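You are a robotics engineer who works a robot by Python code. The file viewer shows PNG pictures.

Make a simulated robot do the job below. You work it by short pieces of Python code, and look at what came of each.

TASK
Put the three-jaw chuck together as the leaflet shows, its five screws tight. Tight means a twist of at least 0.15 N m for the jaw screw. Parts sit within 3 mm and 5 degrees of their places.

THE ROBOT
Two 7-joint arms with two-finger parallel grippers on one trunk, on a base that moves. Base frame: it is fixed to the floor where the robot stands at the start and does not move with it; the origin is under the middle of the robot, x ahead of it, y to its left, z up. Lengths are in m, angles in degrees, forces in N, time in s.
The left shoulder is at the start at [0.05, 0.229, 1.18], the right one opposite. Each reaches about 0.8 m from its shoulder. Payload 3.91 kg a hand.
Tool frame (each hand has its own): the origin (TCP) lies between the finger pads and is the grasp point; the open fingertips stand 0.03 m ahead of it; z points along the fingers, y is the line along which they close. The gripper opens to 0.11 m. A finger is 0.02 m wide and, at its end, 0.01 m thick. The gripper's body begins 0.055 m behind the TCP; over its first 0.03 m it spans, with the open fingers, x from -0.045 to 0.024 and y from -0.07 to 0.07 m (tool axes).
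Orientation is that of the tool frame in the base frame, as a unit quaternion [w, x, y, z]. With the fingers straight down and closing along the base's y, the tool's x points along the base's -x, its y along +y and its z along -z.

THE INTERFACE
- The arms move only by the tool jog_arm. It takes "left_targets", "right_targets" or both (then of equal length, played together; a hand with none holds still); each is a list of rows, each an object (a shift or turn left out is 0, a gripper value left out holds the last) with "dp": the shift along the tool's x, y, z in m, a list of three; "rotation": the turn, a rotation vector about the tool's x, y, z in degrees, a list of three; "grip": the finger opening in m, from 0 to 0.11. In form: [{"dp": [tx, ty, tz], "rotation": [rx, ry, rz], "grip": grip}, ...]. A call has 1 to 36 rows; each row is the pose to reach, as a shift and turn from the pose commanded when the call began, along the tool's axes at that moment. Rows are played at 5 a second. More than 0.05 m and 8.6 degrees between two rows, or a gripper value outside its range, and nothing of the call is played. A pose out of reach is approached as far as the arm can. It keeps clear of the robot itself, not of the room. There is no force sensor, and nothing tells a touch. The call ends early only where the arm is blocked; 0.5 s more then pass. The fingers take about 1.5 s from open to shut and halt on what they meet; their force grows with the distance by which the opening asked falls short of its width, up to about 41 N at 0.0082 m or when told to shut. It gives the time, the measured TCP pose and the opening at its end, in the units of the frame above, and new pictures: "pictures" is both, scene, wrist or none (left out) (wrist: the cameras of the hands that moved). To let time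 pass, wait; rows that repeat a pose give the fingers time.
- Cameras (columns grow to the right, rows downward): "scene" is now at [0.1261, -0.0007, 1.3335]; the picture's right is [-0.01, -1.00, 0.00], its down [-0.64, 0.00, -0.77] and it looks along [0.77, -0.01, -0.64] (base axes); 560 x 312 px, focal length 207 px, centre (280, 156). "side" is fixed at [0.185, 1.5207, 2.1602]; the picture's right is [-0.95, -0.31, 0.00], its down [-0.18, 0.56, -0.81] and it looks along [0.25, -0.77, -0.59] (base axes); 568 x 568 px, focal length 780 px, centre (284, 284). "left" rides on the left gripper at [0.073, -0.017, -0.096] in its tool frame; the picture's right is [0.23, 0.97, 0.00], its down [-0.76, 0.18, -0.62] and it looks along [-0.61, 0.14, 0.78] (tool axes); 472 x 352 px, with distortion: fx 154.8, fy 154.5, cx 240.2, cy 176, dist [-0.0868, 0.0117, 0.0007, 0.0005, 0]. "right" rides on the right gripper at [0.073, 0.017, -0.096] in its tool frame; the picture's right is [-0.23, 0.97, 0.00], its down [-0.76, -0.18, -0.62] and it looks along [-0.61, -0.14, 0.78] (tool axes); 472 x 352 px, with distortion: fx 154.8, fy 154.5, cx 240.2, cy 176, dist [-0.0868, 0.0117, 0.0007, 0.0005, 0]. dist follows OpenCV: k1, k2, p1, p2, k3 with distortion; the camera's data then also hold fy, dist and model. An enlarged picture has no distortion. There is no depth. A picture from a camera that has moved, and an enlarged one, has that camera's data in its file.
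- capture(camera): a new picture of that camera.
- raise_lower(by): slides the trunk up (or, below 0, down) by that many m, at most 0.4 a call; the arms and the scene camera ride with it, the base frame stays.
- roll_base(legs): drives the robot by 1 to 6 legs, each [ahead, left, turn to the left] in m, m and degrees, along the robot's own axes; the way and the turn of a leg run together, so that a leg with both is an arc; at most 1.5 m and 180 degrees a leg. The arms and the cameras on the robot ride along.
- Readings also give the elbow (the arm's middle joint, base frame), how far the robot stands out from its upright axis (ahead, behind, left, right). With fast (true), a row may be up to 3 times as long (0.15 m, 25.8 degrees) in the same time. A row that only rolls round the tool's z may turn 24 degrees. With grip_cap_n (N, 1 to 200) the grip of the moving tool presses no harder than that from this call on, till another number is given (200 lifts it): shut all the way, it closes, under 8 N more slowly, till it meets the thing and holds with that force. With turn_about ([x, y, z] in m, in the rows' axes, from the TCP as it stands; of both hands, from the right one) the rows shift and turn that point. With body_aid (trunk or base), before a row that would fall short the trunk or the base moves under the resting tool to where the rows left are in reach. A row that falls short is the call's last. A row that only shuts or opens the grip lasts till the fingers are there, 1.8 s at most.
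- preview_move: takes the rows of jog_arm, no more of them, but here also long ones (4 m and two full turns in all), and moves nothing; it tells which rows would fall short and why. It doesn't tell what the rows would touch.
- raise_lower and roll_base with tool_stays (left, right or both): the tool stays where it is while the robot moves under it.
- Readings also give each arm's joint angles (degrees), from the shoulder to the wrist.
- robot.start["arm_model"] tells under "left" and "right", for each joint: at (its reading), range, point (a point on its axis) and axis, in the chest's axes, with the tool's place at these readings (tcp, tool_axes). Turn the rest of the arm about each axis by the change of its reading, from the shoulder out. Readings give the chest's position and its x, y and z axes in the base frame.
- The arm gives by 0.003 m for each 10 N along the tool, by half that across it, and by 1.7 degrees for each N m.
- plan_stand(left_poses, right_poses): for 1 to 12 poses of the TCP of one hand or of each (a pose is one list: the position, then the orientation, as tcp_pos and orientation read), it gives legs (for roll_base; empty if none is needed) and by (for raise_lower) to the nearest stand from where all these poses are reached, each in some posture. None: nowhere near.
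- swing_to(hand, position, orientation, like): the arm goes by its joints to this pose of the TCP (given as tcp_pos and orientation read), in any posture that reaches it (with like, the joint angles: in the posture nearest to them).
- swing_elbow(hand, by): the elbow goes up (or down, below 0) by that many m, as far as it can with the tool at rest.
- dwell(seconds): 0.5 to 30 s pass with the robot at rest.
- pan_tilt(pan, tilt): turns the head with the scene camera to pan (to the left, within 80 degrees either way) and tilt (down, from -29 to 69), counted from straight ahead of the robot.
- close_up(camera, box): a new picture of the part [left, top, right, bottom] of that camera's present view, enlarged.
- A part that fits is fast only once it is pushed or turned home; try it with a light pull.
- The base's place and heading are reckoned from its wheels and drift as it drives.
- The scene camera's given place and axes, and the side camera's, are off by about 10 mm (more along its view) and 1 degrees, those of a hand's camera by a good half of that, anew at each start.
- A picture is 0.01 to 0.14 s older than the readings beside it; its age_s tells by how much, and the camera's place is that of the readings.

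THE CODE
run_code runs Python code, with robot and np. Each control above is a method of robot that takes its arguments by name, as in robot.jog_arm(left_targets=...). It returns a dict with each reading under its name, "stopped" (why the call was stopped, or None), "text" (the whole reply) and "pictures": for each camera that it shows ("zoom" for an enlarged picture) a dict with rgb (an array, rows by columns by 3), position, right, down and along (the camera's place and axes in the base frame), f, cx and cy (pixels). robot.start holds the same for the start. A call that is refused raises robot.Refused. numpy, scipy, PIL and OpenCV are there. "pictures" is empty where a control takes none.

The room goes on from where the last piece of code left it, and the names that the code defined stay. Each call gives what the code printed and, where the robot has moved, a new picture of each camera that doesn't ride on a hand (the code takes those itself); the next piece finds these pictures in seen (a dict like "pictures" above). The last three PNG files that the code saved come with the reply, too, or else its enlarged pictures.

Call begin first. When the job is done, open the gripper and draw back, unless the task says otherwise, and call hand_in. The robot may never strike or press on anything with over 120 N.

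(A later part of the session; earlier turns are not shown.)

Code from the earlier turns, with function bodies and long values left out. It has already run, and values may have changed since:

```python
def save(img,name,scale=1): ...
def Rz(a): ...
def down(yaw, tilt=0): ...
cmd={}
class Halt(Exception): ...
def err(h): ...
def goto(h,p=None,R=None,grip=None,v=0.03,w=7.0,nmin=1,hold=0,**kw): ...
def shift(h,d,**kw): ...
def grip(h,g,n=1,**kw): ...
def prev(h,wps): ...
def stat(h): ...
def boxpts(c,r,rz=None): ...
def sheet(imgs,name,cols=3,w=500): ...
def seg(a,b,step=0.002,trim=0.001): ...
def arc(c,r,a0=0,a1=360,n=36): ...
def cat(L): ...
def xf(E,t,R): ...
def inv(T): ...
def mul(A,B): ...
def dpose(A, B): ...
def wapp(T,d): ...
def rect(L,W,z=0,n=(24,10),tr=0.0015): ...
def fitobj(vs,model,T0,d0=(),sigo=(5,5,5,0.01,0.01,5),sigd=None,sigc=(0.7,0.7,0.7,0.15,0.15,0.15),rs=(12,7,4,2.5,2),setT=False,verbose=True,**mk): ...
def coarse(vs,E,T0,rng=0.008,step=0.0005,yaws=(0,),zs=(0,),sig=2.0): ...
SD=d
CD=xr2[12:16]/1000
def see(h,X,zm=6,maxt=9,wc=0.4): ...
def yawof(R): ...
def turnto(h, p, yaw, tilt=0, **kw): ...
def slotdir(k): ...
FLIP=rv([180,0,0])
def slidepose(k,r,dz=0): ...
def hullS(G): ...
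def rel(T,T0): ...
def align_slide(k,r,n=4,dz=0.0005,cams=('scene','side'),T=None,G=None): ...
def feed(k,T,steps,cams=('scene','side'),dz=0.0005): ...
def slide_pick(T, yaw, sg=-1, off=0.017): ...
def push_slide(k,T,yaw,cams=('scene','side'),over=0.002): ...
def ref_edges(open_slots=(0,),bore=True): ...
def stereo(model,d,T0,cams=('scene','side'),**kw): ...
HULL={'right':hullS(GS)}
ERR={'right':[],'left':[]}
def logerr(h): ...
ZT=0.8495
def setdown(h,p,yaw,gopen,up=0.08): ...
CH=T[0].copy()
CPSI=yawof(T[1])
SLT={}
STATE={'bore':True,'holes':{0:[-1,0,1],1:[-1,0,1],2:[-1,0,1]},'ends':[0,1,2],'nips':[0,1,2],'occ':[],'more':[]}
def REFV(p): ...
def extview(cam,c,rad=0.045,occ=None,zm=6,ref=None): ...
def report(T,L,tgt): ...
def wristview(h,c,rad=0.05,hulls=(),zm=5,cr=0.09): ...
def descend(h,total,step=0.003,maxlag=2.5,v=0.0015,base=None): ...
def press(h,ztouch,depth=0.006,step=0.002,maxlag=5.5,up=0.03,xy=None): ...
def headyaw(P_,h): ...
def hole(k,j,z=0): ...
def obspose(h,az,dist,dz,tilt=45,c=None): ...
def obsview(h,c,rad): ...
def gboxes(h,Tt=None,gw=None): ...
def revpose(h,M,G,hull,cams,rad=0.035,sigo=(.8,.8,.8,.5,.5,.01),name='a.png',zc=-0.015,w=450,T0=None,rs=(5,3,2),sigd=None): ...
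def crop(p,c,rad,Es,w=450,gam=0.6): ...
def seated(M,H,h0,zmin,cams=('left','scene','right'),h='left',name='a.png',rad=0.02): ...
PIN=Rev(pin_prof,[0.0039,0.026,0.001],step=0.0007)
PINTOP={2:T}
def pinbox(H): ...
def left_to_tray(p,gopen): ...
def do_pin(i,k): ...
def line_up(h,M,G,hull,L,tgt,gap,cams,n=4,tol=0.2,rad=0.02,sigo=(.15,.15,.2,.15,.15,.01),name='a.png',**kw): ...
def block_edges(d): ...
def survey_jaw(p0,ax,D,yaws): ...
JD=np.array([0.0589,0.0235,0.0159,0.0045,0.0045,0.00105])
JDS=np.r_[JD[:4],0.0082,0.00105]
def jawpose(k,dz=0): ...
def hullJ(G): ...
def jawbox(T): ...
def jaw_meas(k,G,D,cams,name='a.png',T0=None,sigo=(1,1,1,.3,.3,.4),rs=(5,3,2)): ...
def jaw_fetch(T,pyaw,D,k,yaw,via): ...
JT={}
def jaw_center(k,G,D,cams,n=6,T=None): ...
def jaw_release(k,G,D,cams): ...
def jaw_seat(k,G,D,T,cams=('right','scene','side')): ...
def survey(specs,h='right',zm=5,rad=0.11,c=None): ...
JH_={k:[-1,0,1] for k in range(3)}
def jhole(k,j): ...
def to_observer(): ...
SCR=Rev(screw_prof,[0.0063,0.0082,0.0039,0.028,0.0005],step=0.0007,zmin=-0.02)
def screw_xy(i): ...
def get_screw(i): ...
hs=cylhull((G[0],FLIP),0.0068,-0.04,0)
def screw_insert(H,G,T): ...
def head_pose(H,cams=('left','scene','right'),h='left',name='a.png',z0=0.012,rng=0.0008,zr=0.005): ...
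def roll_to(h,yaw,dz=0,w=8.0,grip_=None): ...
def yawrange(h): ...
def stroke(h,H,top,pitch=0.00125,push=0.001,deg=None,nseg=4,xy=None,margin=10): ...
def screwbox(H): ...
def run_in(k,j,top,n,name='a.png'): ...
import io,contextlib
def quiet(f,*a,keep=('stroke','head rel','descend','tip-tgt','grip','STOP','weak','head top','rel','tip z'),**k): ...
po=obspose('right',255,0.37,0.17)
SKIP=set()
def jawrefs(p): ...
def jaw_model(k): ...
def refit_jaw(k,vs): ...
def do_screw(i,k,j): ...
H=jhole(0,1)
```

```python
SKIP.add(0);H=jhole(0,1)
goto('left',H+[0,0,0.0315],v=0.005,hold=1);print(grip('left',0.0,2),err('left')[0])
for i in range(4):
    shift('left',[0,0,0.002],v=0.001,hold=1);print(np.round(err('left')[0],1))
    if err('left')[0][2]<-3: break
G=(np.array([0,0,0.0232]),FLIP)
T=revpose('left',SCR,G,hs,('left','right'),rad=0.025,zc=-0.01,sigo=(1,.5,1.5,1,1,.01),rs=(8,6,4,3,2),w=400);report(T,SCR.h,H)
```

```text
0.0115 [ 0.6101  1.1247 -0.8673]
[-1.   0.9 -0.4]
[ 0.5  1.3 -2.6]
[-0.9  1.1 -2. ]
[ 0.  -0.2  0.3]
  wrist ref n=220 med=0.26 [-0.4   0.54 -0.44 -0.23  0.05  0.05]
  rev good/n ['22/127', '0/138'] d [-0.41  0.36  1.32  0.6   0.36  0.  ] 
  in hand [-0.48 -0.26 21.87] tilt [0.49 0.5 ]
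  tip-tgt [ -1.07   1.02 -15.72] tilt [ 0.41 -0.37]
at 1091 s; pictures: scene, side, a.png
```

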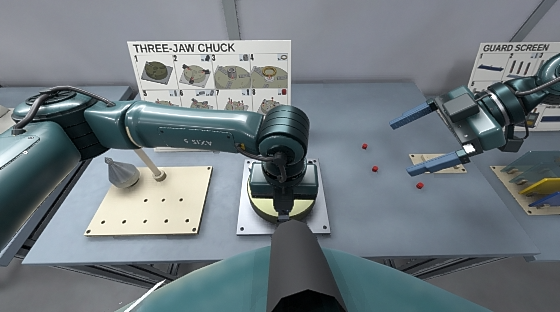

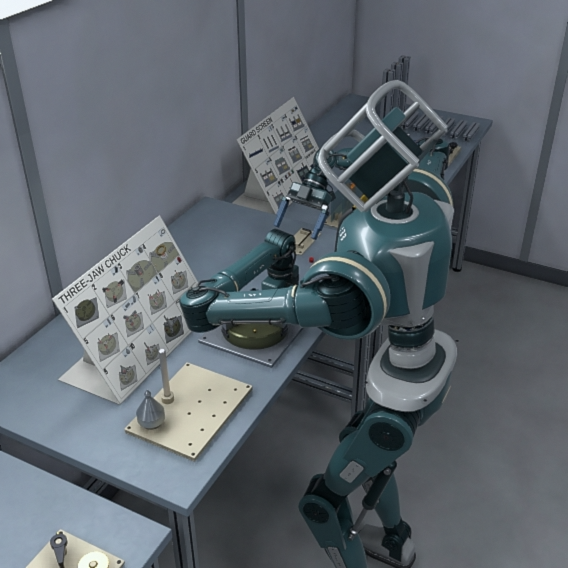

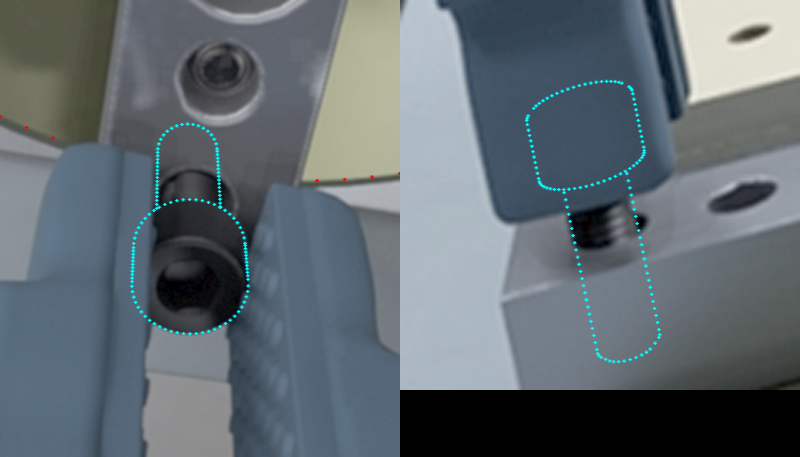

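```python
shift('left',[0,0,0.02],v=0.003);shift('left',[0,0,0.018],v=0.01,hold=1)
G=(np.array([-0.0005,0,0.022]),FLIP)
T=revpose('left',SCR,G,hs,('left','scene','right'),rad=0.035,zc=-0.018,sigo=(1,.5,1.5,1,1,.01),rs=(10,6,4,3,2),w=400,sigd=[.2,.5,.2,2,.01]);G=revpose.G
refit_jaw(0,revpose.vs);H=jhole(0,1)
v=revpose.vs[2];save(crop(v,hole(0,1),0.045,[xf(rect(SD[0],SD[1],0),*SLT[0]),xf(rect(SD[0],SD[1],-0.01),*SLT[0]),xf(jaw_model(0)(None),*JT[0])],700),'b.png')
```

```text
wrist ref n=248 med=0.28 [-0.99 -0.84  0.2  -0.2   0.11  0.05]
  rev good/n ['75/127', '62/123', '42/140'] d [-0.22  0.36 -0.27 -0.22 -0.12  0.  ] [ 6.38  8.26  3.79 23.85  0.5 ]
  in hand [-0.79 -0.3  22.27] tilt [-0.17 -0.18]
  coarse 0.72 [-0. -0.  0.] 0
  fit n [69, 30, 68] / 72 med px [0.27, 0.63, 0.45] d [ 0.02  0.24 -0.12  0.    0.   -0.39]
  jaw 0 rel [0.36 0.36 0.37 0.   0.   0.11]
at 1093 s; pictures: scene, side, a.png, b.png
```

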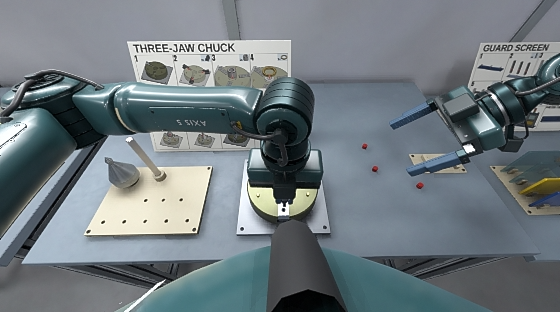

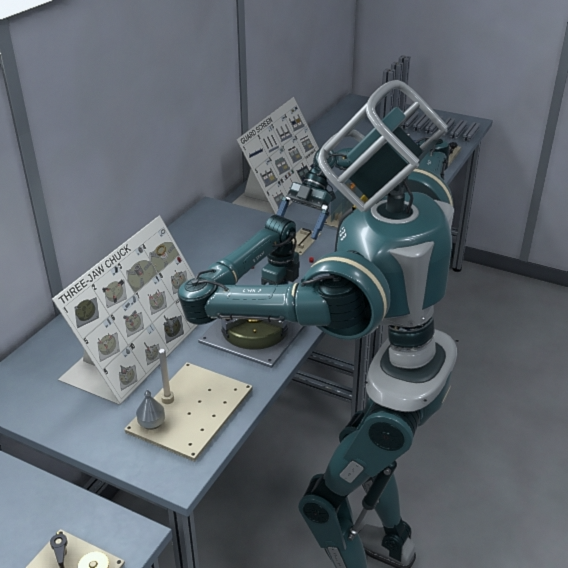

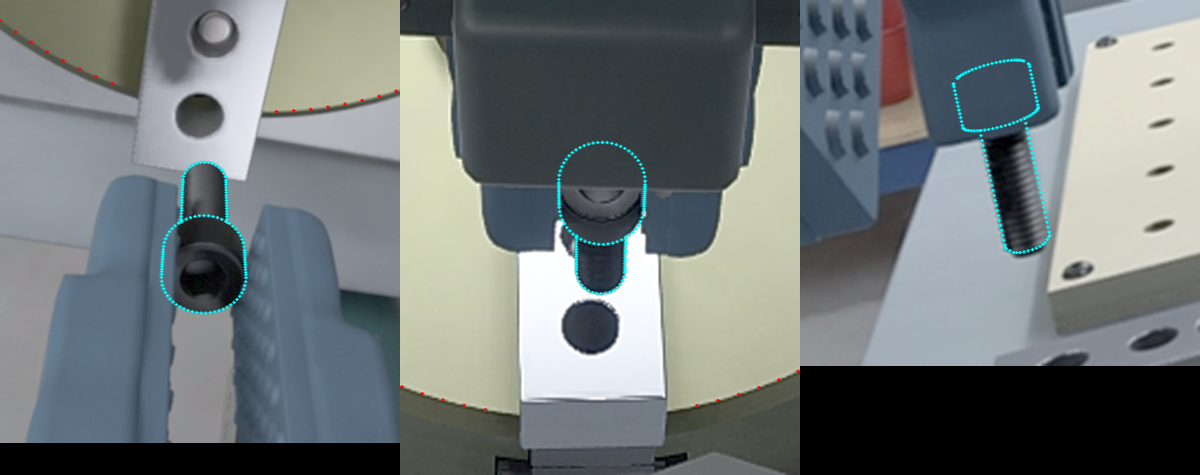

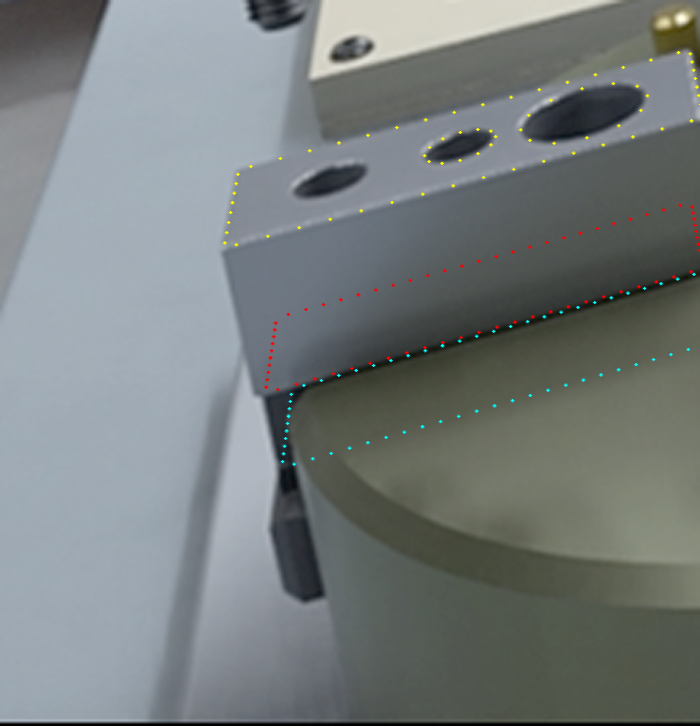

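```python
def tipnow(G,H0):
    with contextlib.redirect_stdout(io.StringIO()): pw=wristview('left',H0,0.02,hulls=[hs])
    T=mul(pw['tool'],G);return T[0]-T[1][:,2]*SCR.h-H0,dpose(cmd['left'],pw['tool'])[2]
def careful_insert(k,j,G,T):
    H=jhole(k,j);HS=hole(k,j)
    e=report(T,SCR.h,H);shift('left',[-e[0],-e[1],0.003-e[2]],v=0.01,hold=1)
    for i in range(4):
        e,lag=tipnow(G,H);print(np.round(e*1000,2))
        if np.hypot(*e[:2])<0.0005: break
        shift('left',[-e[0]*.6,-e[1]*.6,0],hold=1)
    descend('left',e[2]+0.016,step=0.003,base=0,maxlag=3)
    for i in range(11):
        e,lag=tipnow(G,HS);print('tip vs slide hole',np.round(e*1000,2),'lag',round(lag,1))
        if lag>2.3 or e[2]<-0.003: break
        shift('left',[-e[0]*.4,-e[1]*.4,-0.001],v=0.0005,hold=2)
    return e
e=careful_insert(0,1,G,T)
```

```text
tip-tgt [-1.77 -1.03 22.65] tilt [-0.01  0.42]
[0.85 1.07 2.43]
[-0.32  0.16  2.61]
descend 18.6 lags [-0.2, -0.1, -0.8, -0.9, -0.2, -1.2, -1.4]
tip vs slide hole [1.   0.99 3.63] lag -0.6
tip vs slide hole [-0.08  0.55  3.05] lag -0.2
tip vs slide hole [-0.32 -0.42  1.91] lag -0.4
tip vs slide hole [-0.14  0.65  0.84] lag -0.4
tip vs slide hole [-0.25  0.02 -0.33] lag -0.6
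tip vs slide hole [ 0.69 -0.08 -1.44] lag -0.7
tip vs slide hole [-0.31  0.12 -2.5 ] lag -0.8
tip vs slide hole [-0.28  0.09 -2.47] lag 0.3
tip vs slide hole [ 0.32 -0.02 -4.13] lag -0.4
at 1108 s; pictures: scene, side, 2940_zoom.png, 2941_zoom.png, 2942_zoom.png
```

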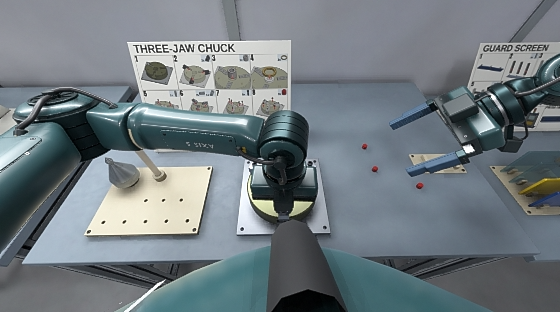

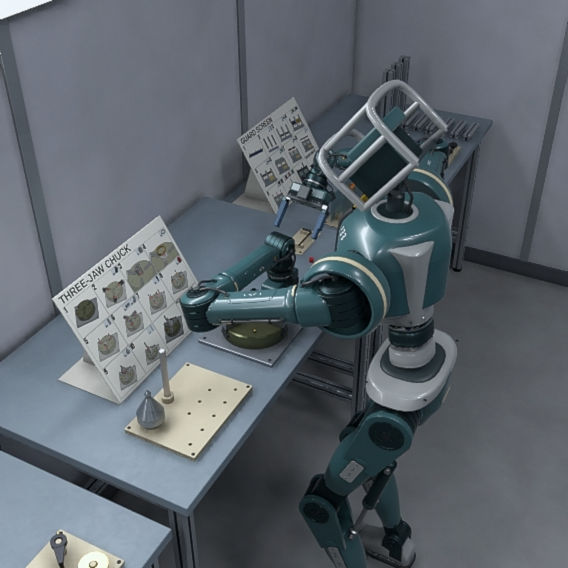

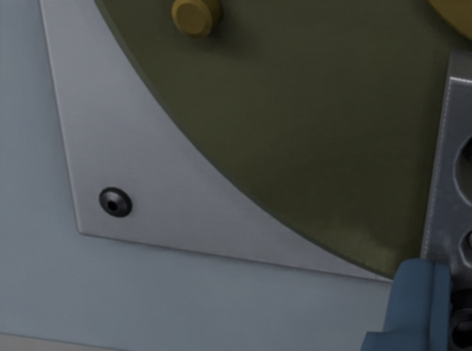

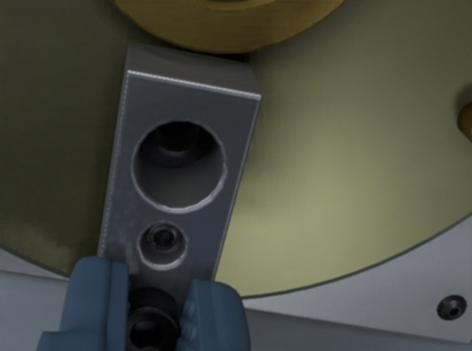

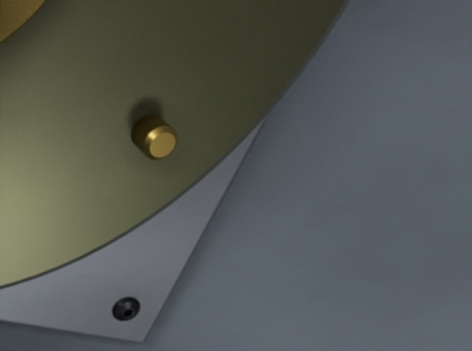

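```python
def blank(): save(np.zeros((8,8,3),np.uint8),'z.png')
shift('left',[0,0,0.02],v=0.003);shift('left',[0,0,0.016],v=0.01,hold=1)
HS=hole(0,-1);e,lag=tipnow(G,HS);shift('left',[-e[0],-e[1],0],v=0.01,hold=1)
for i in range(4):
    e,lag=tipnow(G,HS);print(np.round(e*1000,2))
    if np.hypot(*e[:2])<0.0006 and e[2]<0.004: break
    shift('left',[-e[0]*.6,-e[1]*.6,0.0025-e[2]],v=0.005,hold=1)
for i in range(9):
    e,lag=tipnow(G,HS);print('tip vs slide hole',np.round(e*1000,2),'lag',round(lag,1))
    if lag>2.0 or e[2]<-0.002: break
    shift('left',[-e[0]*.4,-e[1]*.4,-0.001],v=0.0005,hold=2)
p=see('left',boxpts(HS+[0,0,0.02],0.025));save((255*(p['rgb']/255.)**.6).astype(np.uint8),'a.png',1.2)
```

```text
[-0.87 -0.9  31.93]
[0.41 0.45 2.17]
[0.36 0.46 2.01]
tip vs slide hole [0.36 0.47 2.03] lag -1.1
tip vs slide hole [0.27 0.35 0.51] lag -1.7
tip vs slide hole [0.49 0.22 0.44] lag -0.7
tip vs slide hole [-0.06  0.22  0.42] lag 0.3
tip vs slide hole [-0.11  0.21  0.39] lag 1.2
tip vs slide hole [-0.12  0.15  0.32] lag 2.2
at 1120 s; pictures: scene, side, a.png
```

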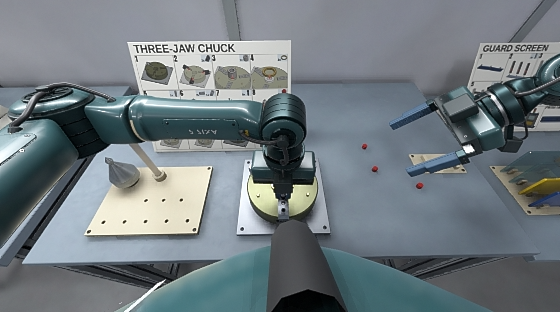

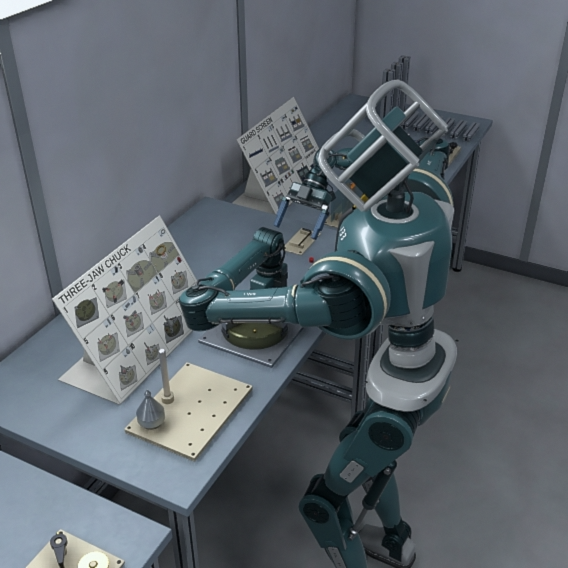

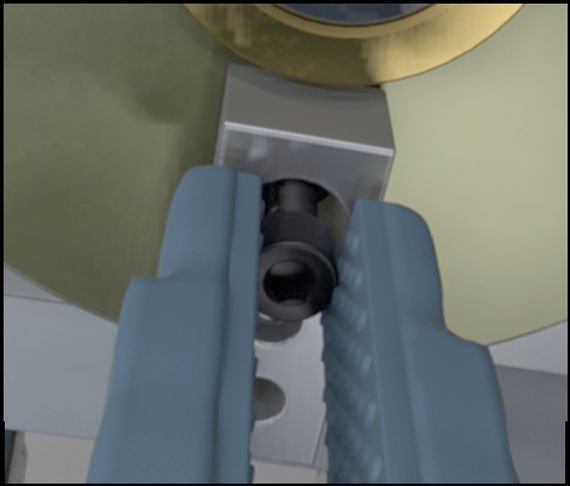

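```python
lags=[]
for i in range(5):
    shift('left',[0,0,0.002],v=0.001,hold=1);lags.append(err('left')[0][2])
    if lags[-1]<-3.5: raise Halt('screw held %s'%lags)
print(np.round(lags,1))
shift('left',[0,0,0.03],v=0.005);shift('left',[0,0,1.03-cmd['left'][0][2]])
turnto('left',[0.71,0.12,1.03],10);turnto('left',[0.71,0.25,1.04],-10);turnto('left',[0.72,0.40,1.05],-10);stat('left')
turnto('right',[0.69,-0.26,1.05],-285,0,grip=0.04);turnto('right',[0.70,-0.10,1.02],-190)
turnto('right',JT[0][0]+[0,0,0.07],CPSI-180);logerr('right')
cams=('right','side');G=(np.array([0,0,0.018]),FLIP)
occ0=STATE['occ'][2];STATE['occ'][2]=((CH,np.eye(3)),np.zeros(3),np.zeros(3)+1e-6)
T=jaw_meas(0,G,JDS,cams,T0=JT[0]);print(np.round(ERR['right'],1))
```

```text
[ 0.1  0.2 -0.3 -1.6 -0.6]
left p [0.7198 0.3998 1.0492] err [-0.2 -0.2 -0.8] [ 0.11 -0.01 -0.21] g 0.0115 q [82.1, 96.4, -78.6, 128.9, -87.3, 92.2, -147.4] el [0.4874, 0.5874, 1.2283] t 1134.0
  wrist ref n=276 med=0.20 [ 0.85  0.99  0.27 -0.1   0.1  -0.05]
  fit n [98, 90] / 116 med px [0.16, 0.4] d [-0.28  0.21 -0.23 -0.84 -0.05 -0.35]
  jaw rel [ 0.04  0.52  0.14 -0.82 -0.2  -0.23] inhand [-0.88  0.83 70.51]
[[-0.8  1.  -1.3  0.   0.  -0.1]]
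at 1140 s; pictures: scene, side, a.png
```

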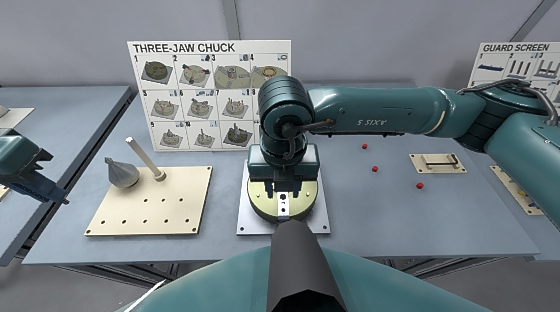

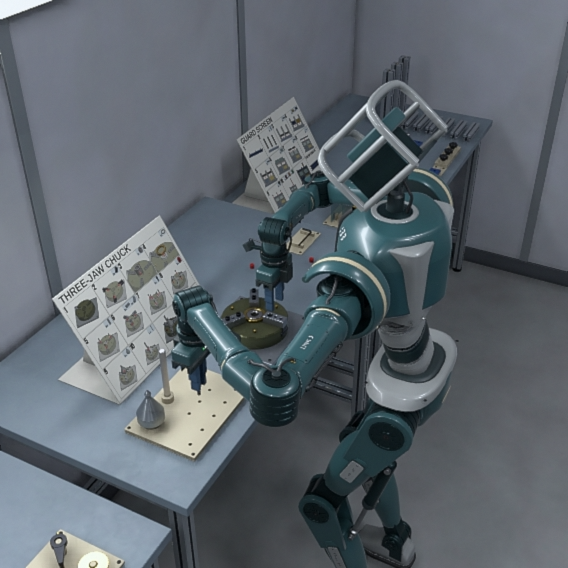

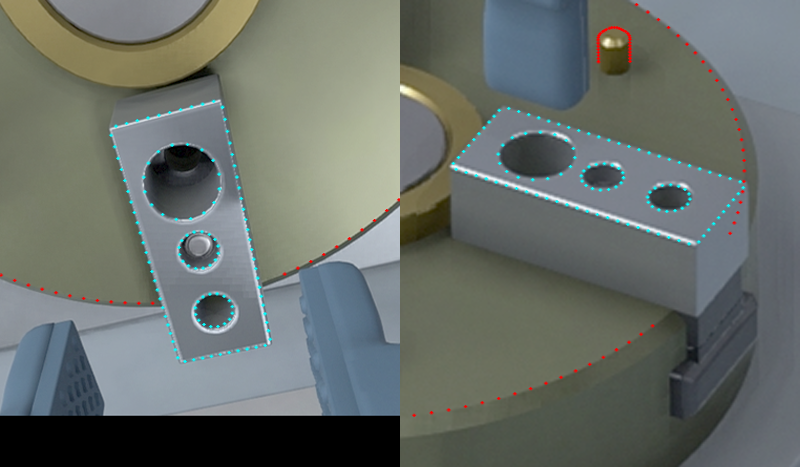

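```python
goto('right',T[0]+[0,0,0.018],v=0.008,hold=1);print(grip('right',0.0,2))
shift('right',[0,0,0.018],v=0.002);shift('right',[0,0,0.012],v=0.005,hold=1);stat('right')
p=extview('side',hole(0,0)+[0,0,0.02],0.05);save(crop(p,hole(0,0)+[0,0,0.02],0.05,[np.zeros((0,3))],500),'a.png')
```

```text
0.0237
right p [0.6785 0.0031 0.9697] err [ 0.58  1.36 -0.72] [ 0.    0.   -0.09] g 0.0237 q [74.2, 17.5, -86.7, 114.6, -104.4, 94.8, 96.2] el [0.6382, -0.2956, 1.1429] t 1146.5
at 1147 s; pictures: scene, side, a.png
```

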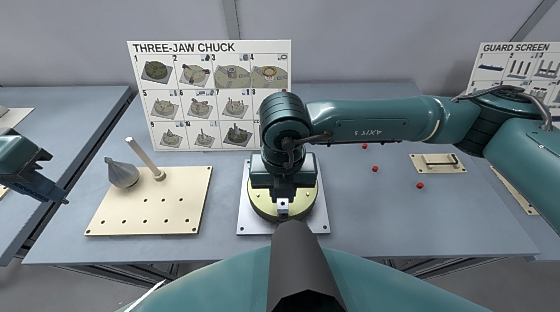

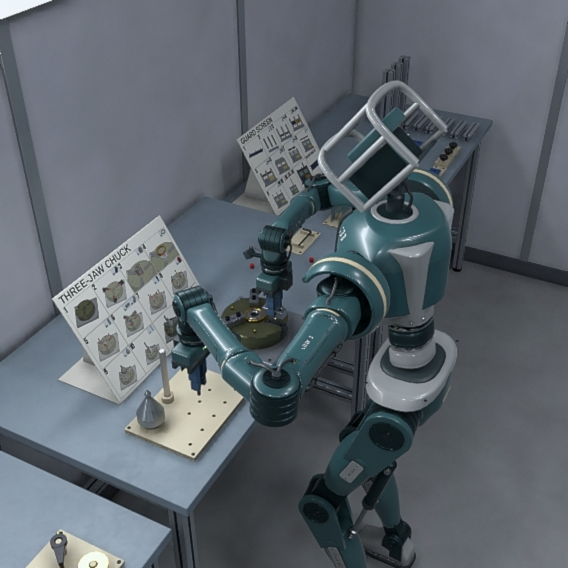

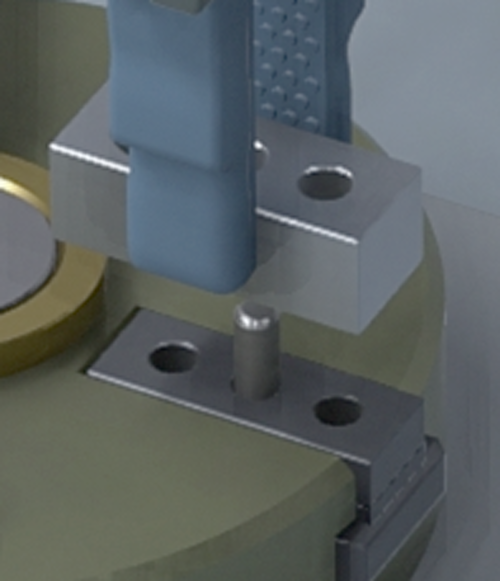

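```python
turnto('right',[*cmd['right'][0][:2],1.0],CPSI-180);turnto('right',[0.72,-0.12,1.0],-150)
setdown('right',[0.81,-0.215,ZT+0.038],-100,0.045,up=0.11)
turnto('right',[0.72,-0.1,1.0],-170,grip=0.0)
u=slotdir(0)
turnto('right',CH+u*0.0455+[0,0,0.09],CPSI-180);turnto('right',CH+u*0.0455+[0,0,0.0335],CPSI-180,v=0.01);stat('right')
for r in(0.053,0.060,0.0702):
    turnto('right',CH+u*r+[0,0,0.0335],CPSI-180,v=0.002);print(r,np.round(err('right')[0]@u,1))
    if err('right')[0]@u<-3: raise Halt('stuck')
shift('right',-u*0.004);shift('right',[0,0,0.035],v=0.01)
turnto('right',CH+u*0.101+[0,0,0.07],CPSI-180,grip=0.046);grip('right',0.046,2)
STATE['holes'][0]=[];cams=('side','right');HULL['right']=[]
REF=lambda: ref_edges((),False)
T,vs=stereo(block_edges,SD,slidepose(0,0.084,0.0005),cams,rs=(12,8,5,2.5,2),rad=0.05);print(rel(T,slidepose(0,0)))
```

```text
right p [ 0.6954 -0.0018  0.934 ] err [ 0.33  0.   -1.48] [-0.01 -0.11 -0.32] g 0.0 q [71.4, 18.0, -89.2, 110.1, -108.4, 91.2, 92.1] el [0.6335, -0.2946, 1.1243] t 1161.4
0.053 -0.8
0.06 -0.3
0.0702 -0.1
  wrist ref n=204 med=0.17 [ 1.03  2.48 -0.6   0.12 -0.1  -0.24]
  fit n [100, 92] / 116 med px [0.39, 0.45] d [ 1.54  0.1  -0.1  -0.71  0.09 -0.52]
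  q ['0.90/105', '0.77/92']
[82.5  -0.37  0.4   0.72  0.03 -0.52]
at 1168 s; pictures: scene, side, a.png
```

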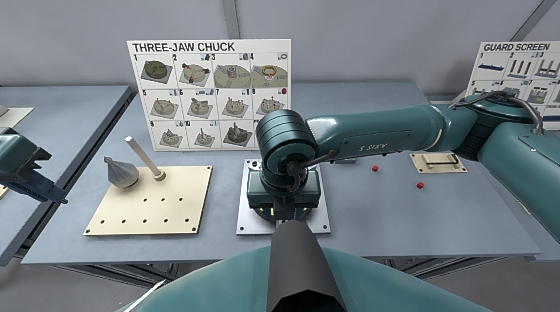

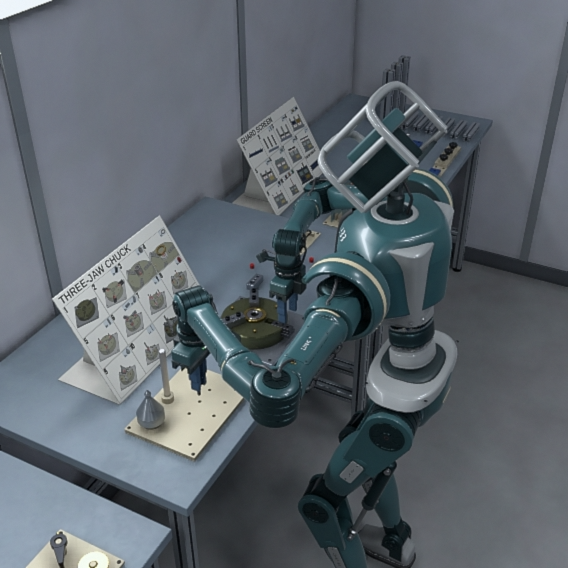

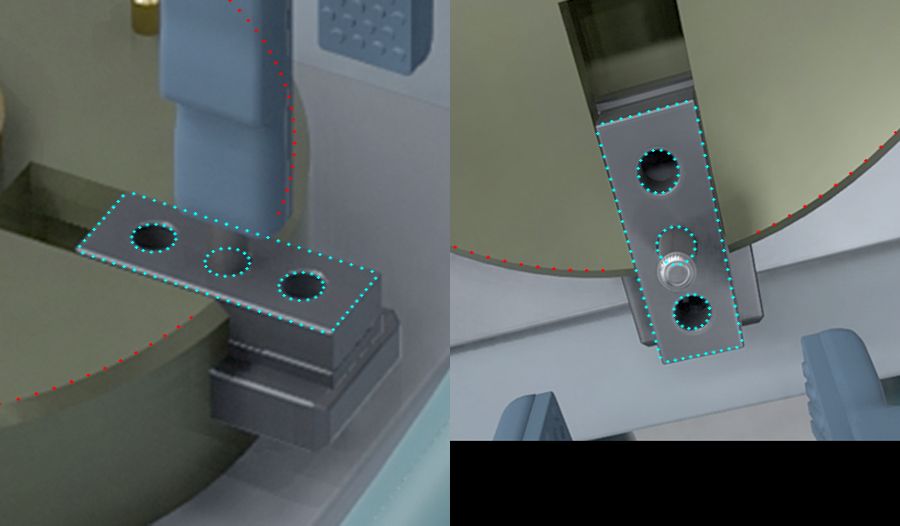

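```python
cmd['right']=wapp(cmd['right'],[0.9,1.5,-0.2,0,0,0])
c=T[0]+u*0.0188
turnto('right',np.r_[c[:2],CH[2]+0.0005+0.0195],CPSI-180,v=0.008);print(grip('right',0.0,2));shift('right',[0,0,0.0008])
for i in range(4):
    shift('right',u*0.0105,v=0.003,hold=1);l=err('right')[0]@u;print(round(l,1))
    if l<-3: raise Halt('stuck')
shift('right',[0,0,0.03],v=0.01);shift('right',[0,0,0.04])
turnto('right',[0.63,-0.12,cmd['right'][0][2]],CPSI-180)
setdown('right',[0.655,-0.205,ZT+0.0246+0.0195+0.0005],CPSI-180,0.046,up=0.08)
Tt=(np.array([0.655,-0.205,0])-u*0.0188+[0,0,0.8745],Rz(CPSI));ZS=0.8745
G=slide_pick(Tt,CPSI);print(G[0])
```

```text
0.0205
-0.2
-1.2
1.5
0.2
  coarse 0.62 [0.  0.5 0. ] 0
  fit n [110] / 116 med px [0.31] d [-0.33  0.01  0.72  0.    0.   -0.15]
  quality 0.72 of 116
  coarse 0.61 [ 0.5 -0.5  0. ] 0.5
  fit n [102] / 116 med px [0.19] d [-0.06  0.23 -0.27  0.    0.   -0.34]
  quality 0.72 of 116
in tool p=[16.75  0.56 18.79] yaw=179.83 tilt=[0.06 0.11]
grip 0.0205
right p [ 0.6899 -0.2124  0.9873] err [-0.1  -2.13 -1.2 ] [0.12 0.1  0.06] g 0.0205 q [80.6, 56.8, -88.6, 122.3, -97.6, 87.2, -114.1] el [0.505, -0.4463, 1.1943] t 1196.9
  coarse 0.47 [-0.5  0.   0. ] 0
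  fit n [81] / 116 med px [0.17] d [ 0.48  0.1  -0.67  0.34  0.4  -0.05]
  inhand [16.72  0.1  18.11] rot [ 0.34  0.4  -0.05] q 0.64 91
[0.0167 0.0001 0.0181]
at 1197 s; pictures: scene, side, b.png
```

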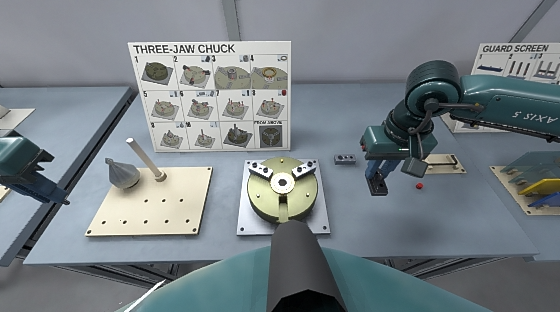

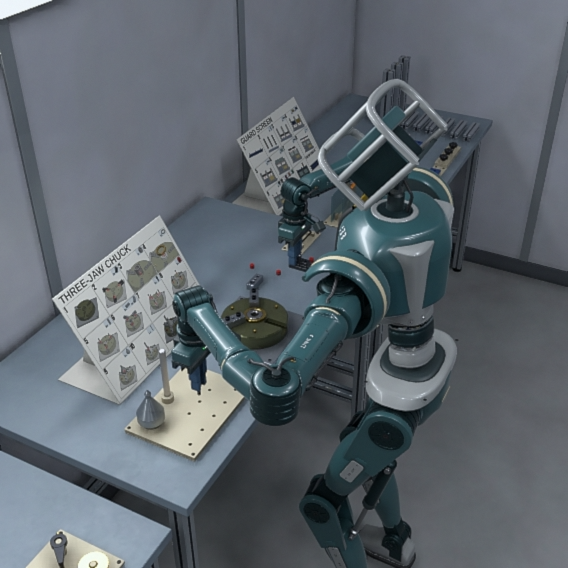

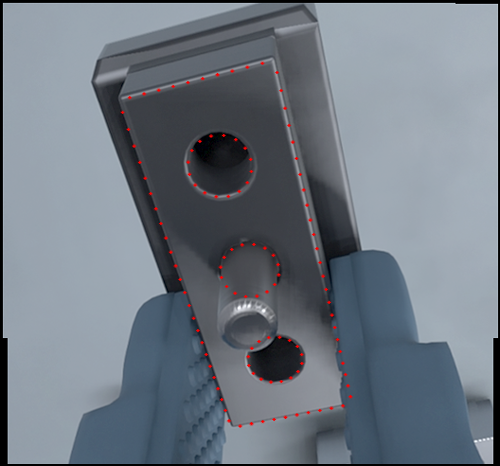

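```python
def slot0(p):
    rb,ri,hw,rt=CD;R=Rz(CPSI+180);return xf(cat([seg([ri,-hw,0],[ri,hw,0],10),seg([ri,hw,0],[rt-0.003,hw,0],20),seg([ri,-hw,0],[rt-0.003,-hw,0],20)]),CH,R)
STATE['more']=[jawrefs,slot0]
GS=(np.array([0.0167,0.0001,0.0188]),FLIP@Rz(180));HULL['right']=hullS(GS)
Td=mul(slidepose(0,0.122,0.0018),inv(GS))
turnto('right',[0.68,-0.17,1.0],-100);turnto('right',[0.64,-0.10,1.0],CPSI-180);turnto('right',Td[0]+[0,0,0.075],CPSI-180);goto('right',*Td,v=0.015,hold=1);stat('right')
T=align_slide(0,0.121,n=4,dz=0.0008,cams=cams)
e=rel(T,slidepose(0,0.121,0.0008))
if abs(e[1])<0.7 and abs(e[2])<0.7:
    T=quiet(feed,0,T,[0.115,0.109],cams,dz=0.0008,keep=('0.1','lagg'))
    if rel(T,slidepose(0,0))[0]<110.5:
        T=quiet(feed,0,T,[0.097,0.084],cams,dz=0.0008,keep=('0.09','0.08','lagg'))
        HULL['right']=[]
        if rel(T,slidepose(0,0))[0]<86: T=quiet(push_slide,0,T,CPSI-180,cams,keep=('near','lag','final'))
```

```text
right p [0.6032 0.0149 0.9228] err [-0.14  0.23  0.22] [ 0.13  0.22 -0.2 ] g 0.0205 q [69.6, 15.8, -96.0, 124.3, -112.5, 91.6, 109.5] el [0.6321, -0.2857, 1.1089] t 1205.9
  wrist ref n=185 med=0.15 [ 0.19  0.51 -0.01  0.09  0.15 -0.17]
  fit n [53, 83] / 116 med px [0.58, 0.29] d [ 0.5   0.38 -0.24 -0.27  0.86  0.09]
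  q ['0.84/58', '0.90/89']
[ 0.83 -0.63  0.92  0.33 -1.04 -0.11]
  wrist ref n=190 med=0.16 [ 0.24 -0.1   0.51 -0.15 -0.01 -0.29]
  fit n [53, 83] / 116 med px [0.51, 0.28] d [ 0.1  -0.71  0.56 -0.4   0.11 -0.07]
  q ['0.81/59', '0.89/89']
[-0.22  0.68  0.56  0.51 -0.35 -0.1 ]
  wrist ref n=189 med=0.16 [ 0.32  0.21  0.36  0.03  0.24 -0.33]
  fit n [55, 84] / 116 med px [0.48, 0.31] d [ 0.    0.36 -0.21 -0.29  0.26 -0.04]
  q ['0.78/58', '0.90/89']
[ 0.06 -0.35 -0.21  0.48 -0.31 -0.07]
  wrist ref n=189 med=0.16 [ 0.05  0.43  0.4   0.14  0.06 -0.38]
  fit n [51, 84] / 116 med px [0.49, 0.26] d [-0.19  0.24  0.13 -0.2  -0.03 -0.06]
  q ['0.72/58', '0.90/88']
[ 0.23 -0.21  0.13  0.34 -0.02 -0.08]
  wrist ref n=192 med=0.19 [-0.54  0.4   0.23  0.15  0.05 -0.38]
  fit n [44, 76] / 116 med px [0.45, 0.32] d [-0.61 -0.05 -0.2  -0.13 -0.02  0.14]
0.115 [ 0.6  -0.05 -0.07  0.46  0.02  0.07] [ 0.3  0.  -0.3]
  wrist ref n=194 med=0.18 [-1.44  0.58  0.29 -0.04  0.37 -0.27]
  fit n [47, 66] / 116 med px [0.53, 0.39] d [-0.96  0.15  0.02 -0.12  0.21  0.12]
0.109 [ 0.97 -0.03 -0.05  0.61 -0.16  0.19] [-1.3  0.3  0.2]
  fit n [57, 64] / 116 med px [0.46, 0.21] d [-0.8  -0.1   0.11  0.09  0.19 -0.2 ]
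0.097 [ 0.77  0.21  0.06  0.56 -0.37 -0.01] [-3.2  1.1  1.5]
0.084 [-0.86  0.25  0.04  0.6  -0.32  0.09] [-1.9 -0.   0.8]
near [64.88 -0.22  0.27  0.88  0.17 -0.09] [-0.4  0.2  1.3]
lag 3.7
final [62.97 -0.39  0.39  0.89  0.21 -0.12]
at 1221 s; pictures: scene, side, a.png
```

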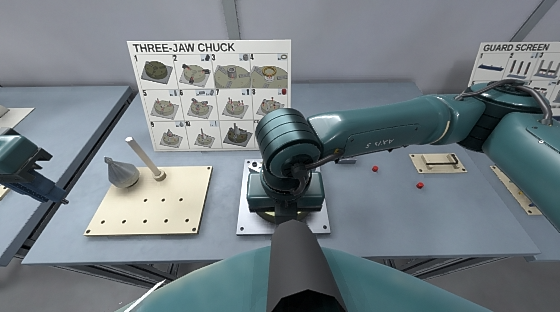

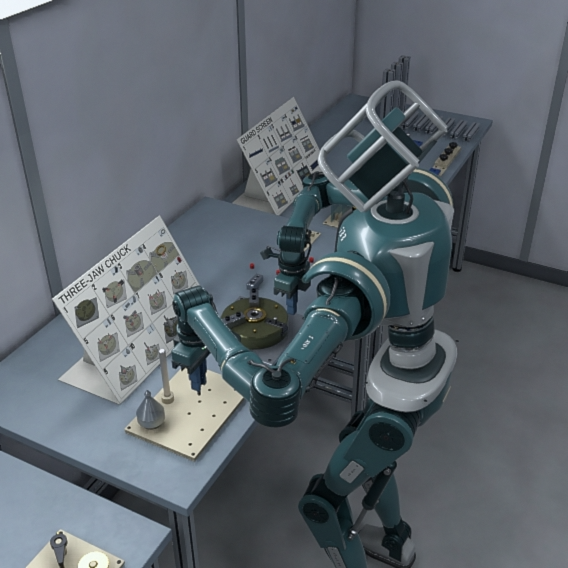

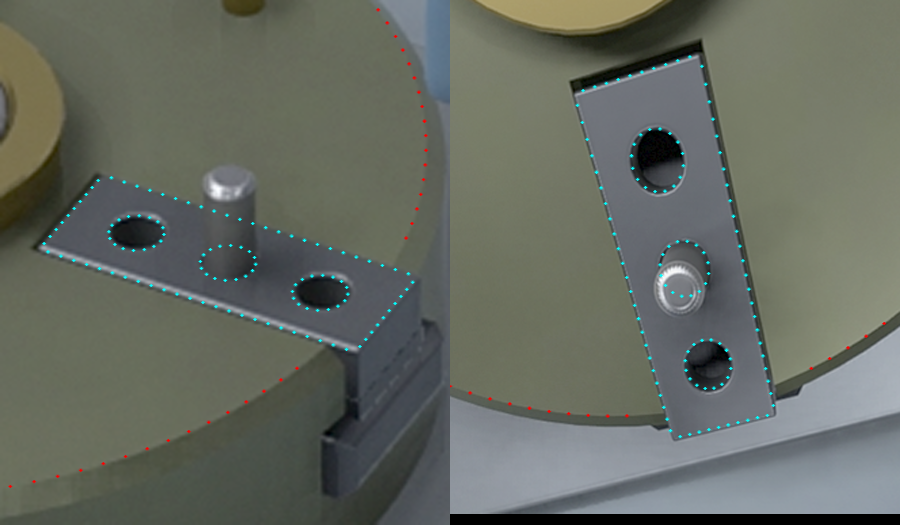

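```python
SLT[0]=(np.r_[T[0][:2],CH[2]+0.0006],Rz(yawof(T[1])));STATE['more']=[jawrefs];STATE['holes'][0]=[-1,1];STATE['ends']=[0]
H=hole(0,0);turnto('right',H+[0,0,0.075],CPSI-180);press('right',H[2]+0.016,depth=0.004,maxlag=4);grip('right',0.03,2)
PINTOP[0]=seated(PIN,H,0.016,-0.012,cams=('right','side'),h='right',name=None)
turnto('right',[0.72,-0.1,1.0],-150)
cams=('right','side');ZJ=0.869
G=quiet(jaw_fetch,(np.array([0.81,-0.215,0.869]),Rz(80)),-100,JDS,0,CPSI-180,[([0.72,-0.08,1.0],-160)])
STATE['occ'].append(None);STATE['occ'].pop()
T=jaw_meas(0,G,JDS,cams,name=None);T=quiet(jaw_seat,0,jaw_meas.G,JDS,T,cams)
STATE['occ'].pop();STATE['occ'][2]=jawbox(T);JT[0]=(T[0],Rz(yawof(T[1])));print(len(STATE['occ']),JH_)
```

```text
descend 6.0 lags [0.0, 2.0, 3.9]
  tip z at press 16.5
  wrist ref n=277 med=0.28 [-0.09  0.09  0.58  0.09 -0.   -0.04]
  coarse 0.57 [-0.8  0.   0.5]
  rev good/n ['27/40', '27/42'] d [0.23 0.02 0.11 0.   0.   0.  ] 
  top rel [-0.57  0.02 16.61]
grip 0.0235
  wrist ref n=255 med=0.27 [ 0.13 -0.58 -0.13  0.15  0.31 -0.04]
  fit n [80, 60] / 116 med px [0.21, 0.49] d [-0.52  0.14  0.19 -0.33  0.39 -0.02]
  jaw rel [-0.41 -0.47 21.07 -0.3   0.66 -0.06] inhand [-0.54 -0.05 18.52]
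descend 11.1 lags [0.7, -0.6, 1.7, 0.4, -0.0]
  jaw rel [ 0.19 -1.16 10.54 -0.47  0.69 -0.13] inhand [-0.55 -0.07 18.53]
descend 11.3 lags [-0.1, 0.1, -0.3, 1.6]
  jaw rel [-0.56 -0.4   0.47 -0.5   0.47 -0.21] inhand [-0.51 -0.09 18.46]
  jaw rel [-0.38  0.66  0.35 -0.66  0.12 -0.28] inhand [-0.45 -0.08 18.43]
  jaw rel [-0.24  0.15  0.4  -0.52  0.33 -0.18] inhand [-0.5  -0.08 18.49]
  jaw rel [-0.3   0.17  0.09 -0.62  0.15 -0.26] inhand [-0.24 -0.3  47.43]
10 {0: [-1, 0], 1: [0], 2: [0]}
at 1252 s; pictures: scene, side, b.png, a.png
```

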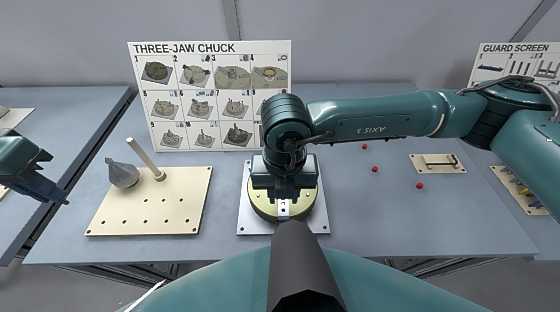

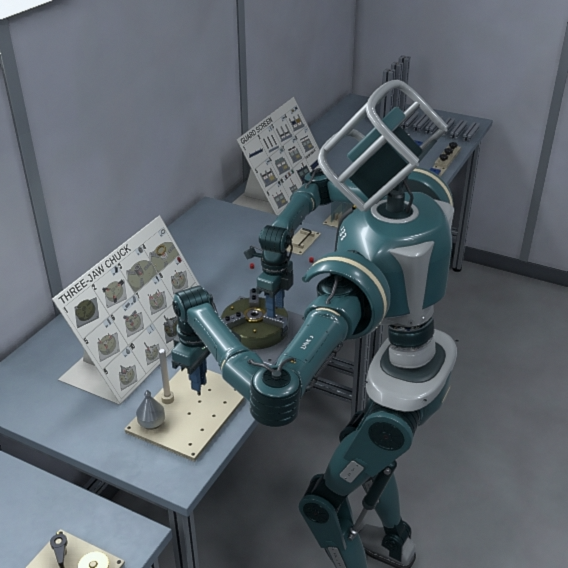

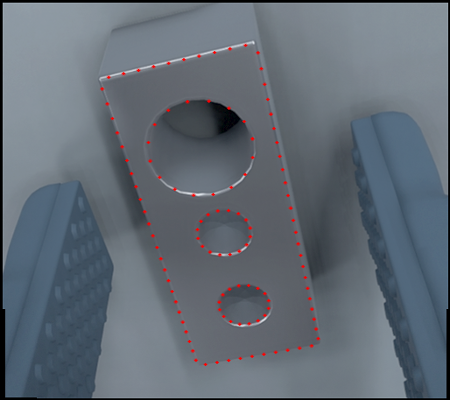

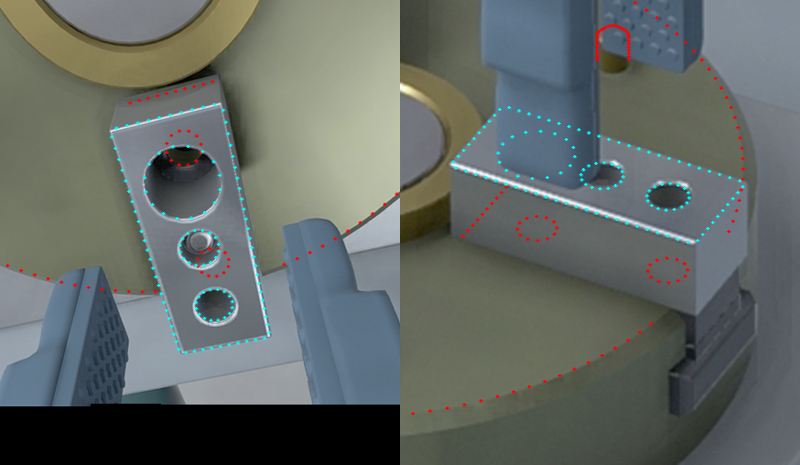

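```python
shift('right',[0,0,0.04]);turnto('right',[0.70,-0.2,1.04],-200);turnto('right',[0.69,-0.28,1.06],-285,grip=0.11)
po=obspose('right',255,0.37,0.17);turnto('right',po[0],-285,45)
STATE['occ'].pop();JH_[0]=[-1,0,1];SKIP.add(0)
H=jhole(0,1);yw=headyaw(H,'left')
turnto('left',[0.71,0.25,1.04],-10);turnto('left',[0.72,0.13,1.03],10);turnto('left',[*H[:2],1.02],yw);turnto('left',H+[0,0,0.0237+0.033+0.022],yw)
def finish_screw(k,j,G):
    T=revpose('left',SCR,G,hs,('left','scene','right'),rad=0.035,zc=-0.018,sigo=(1,.5,1.5,1,1,.01),rs=(10,6,4,3,2),w=300,name='b.png');G=revpose.G
    refit_jaw(k,revpose.vs);H=jhole(k,j)
    screw_insert(H,G,T)
    grip('left',0.024,2);shift('left',[0,0,0.012],v=0.006,hold=1);T=head_pose(H,z0=0.012,name=None,rng=0.0016);top=T[0][2]-H[2]
    if top>0.0145 or top<0.012: raise Halt('screw height %.4f'%top)
    run_in(k,j,top,3);JH_[k].remove(j);STATE['occ'].append(screwbox(H));refit_jaw(k,head_pose.vs);SKIP.clear()
quiet(finish_screw,0,1,(np.array([-0.0008,-0.0003,0.0223]),FLIP))
```

```text
jaw 0 rel [-0.13  0.1   0.33  0.    0.   -0.04]
  tip-tgt [-1.89  0.72 21.93] tilt [-0.46 -0.06]
  tip-tgt [0.22 0.55 4.07] tilt [-0.34 -0.05]
  tip-tgt [0.21 0.72 2.3 ] tilt [-0.21 -0.01]
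  tip-tgt [ 0.12 -0.26  2.28] tilt [-0.14 -0.08]
descend 8.3 lags [-1.3, -0.9, -0.4, -2.0, -1.6]
descend 18.0 lags [-1.4, -0.7, -0.1, -0.4, 0.0, 0.2, 0.1, 2.0, 3.9]
head top over jaw by reading 13.609574997831885
  scene ref weak 38 0.042186173810149115 [ 0.003   0.0049 -0.0006  0.1295 -0.077   0.012 ]
  head rel [-0.38 -0.54 13.11]
stroke 324 e0 [ 0.1  1.3 -0.9] 0.12 gw 0.0119 (zlag,yawlag,gw) [(0.4, -0.19, 0.0119), (0.5, -0.38, 0.0119), (0.6, -0.12, 0.0118), (0.3, -0.28, 0.0118)]
stroke 324 e0 [-1.1  0.6 -1.8] -0.21 gw 0.0119 (zlag,yawlag,gw) [(-1.8, -0.03, 0.0119), (-1.7, 0.07, 0.0119), (-0.7, -0.23, 0.0119), (-0.7, -0.21, 0.0119)]
stroke 324 e0 [-0.1 -0.1 -2.1] 0.11 gw 0.0112 (zlag,yawlag,gw) [(-0.9, -0.23, 0.0112), (0.9, -0.29, 0.0112), (0.9, -0.09, 0.0112), (0.3, -0.32, 0.0112)]
  scene ref weak 37 0.029249858076752858 [ 0.0006  0.0041 -0.0008  0.0946 -0.024   0.0008]
  head rel [-0.26 -0.22  9.75]
  jaw 0 rel [ 0.07 -0.32  0.51  0.    0.   -0.86]
at 1334 s; pictures: scene, side, b.png, a.png
```

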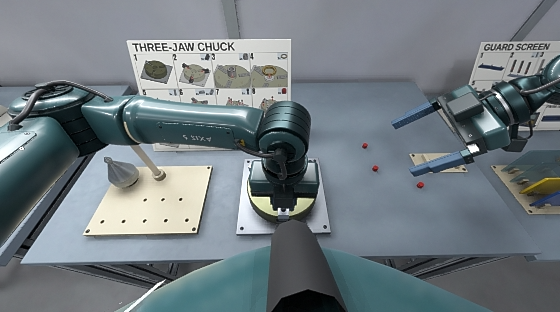

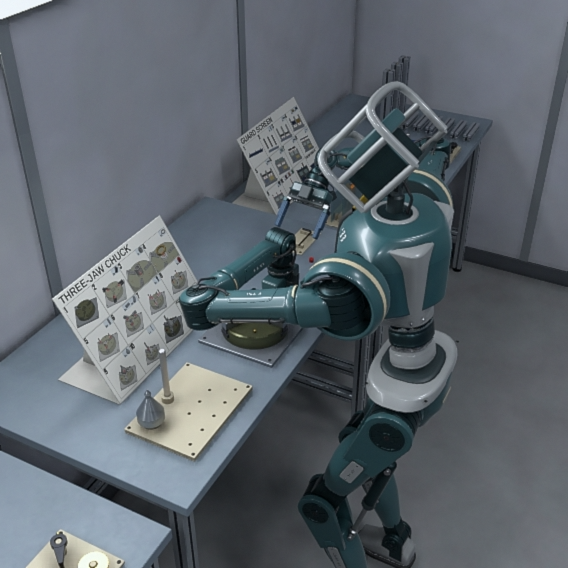

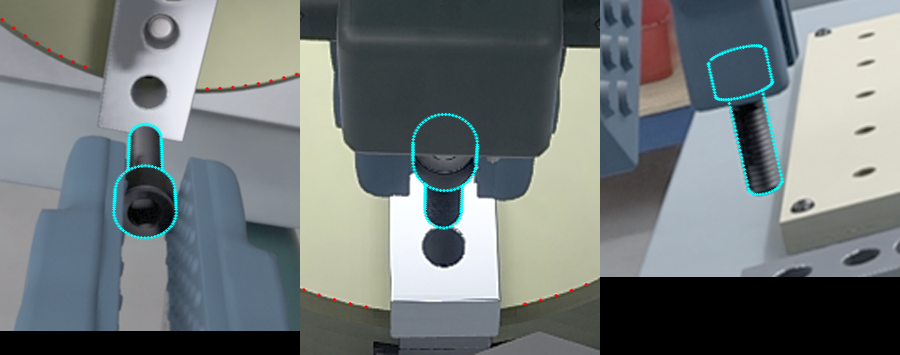

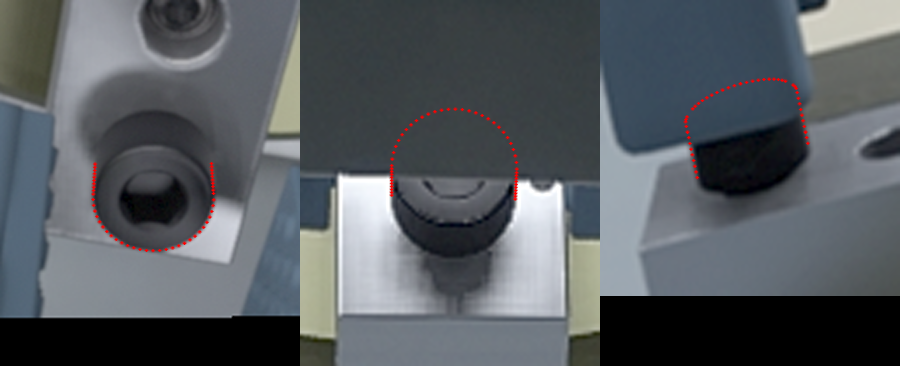

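```python
shift('left',[0,0,0.07]);turnto('left',[0.71,0.12,1.03],10,grip=0.11);turnto('left',[0.71,0.25,1.04],-10)
C0=np.array([0.862,0.400,0.91])
cs=[]
for p_,tl in[([0.73,0.33,1.0],20),([0.75,0.44,0.98],25)]:
    turnto('left',p_,-10,tl);cs.append(see('left',np.vstack([boxpts(C0,0.045,0.06)]),6))
turnto('left',[0.70,0.28,1.04],-10)
cs+=[extview('scene',C0,0.07,ref=False),extview('side',C0,0.07)]
sheet([crop(v,C0,0.085,[np.zeros((0,3))],380) for v in cs],'a.png',4,380)
```

```text
at 1346 s; pictures: scene, side, a.png
```

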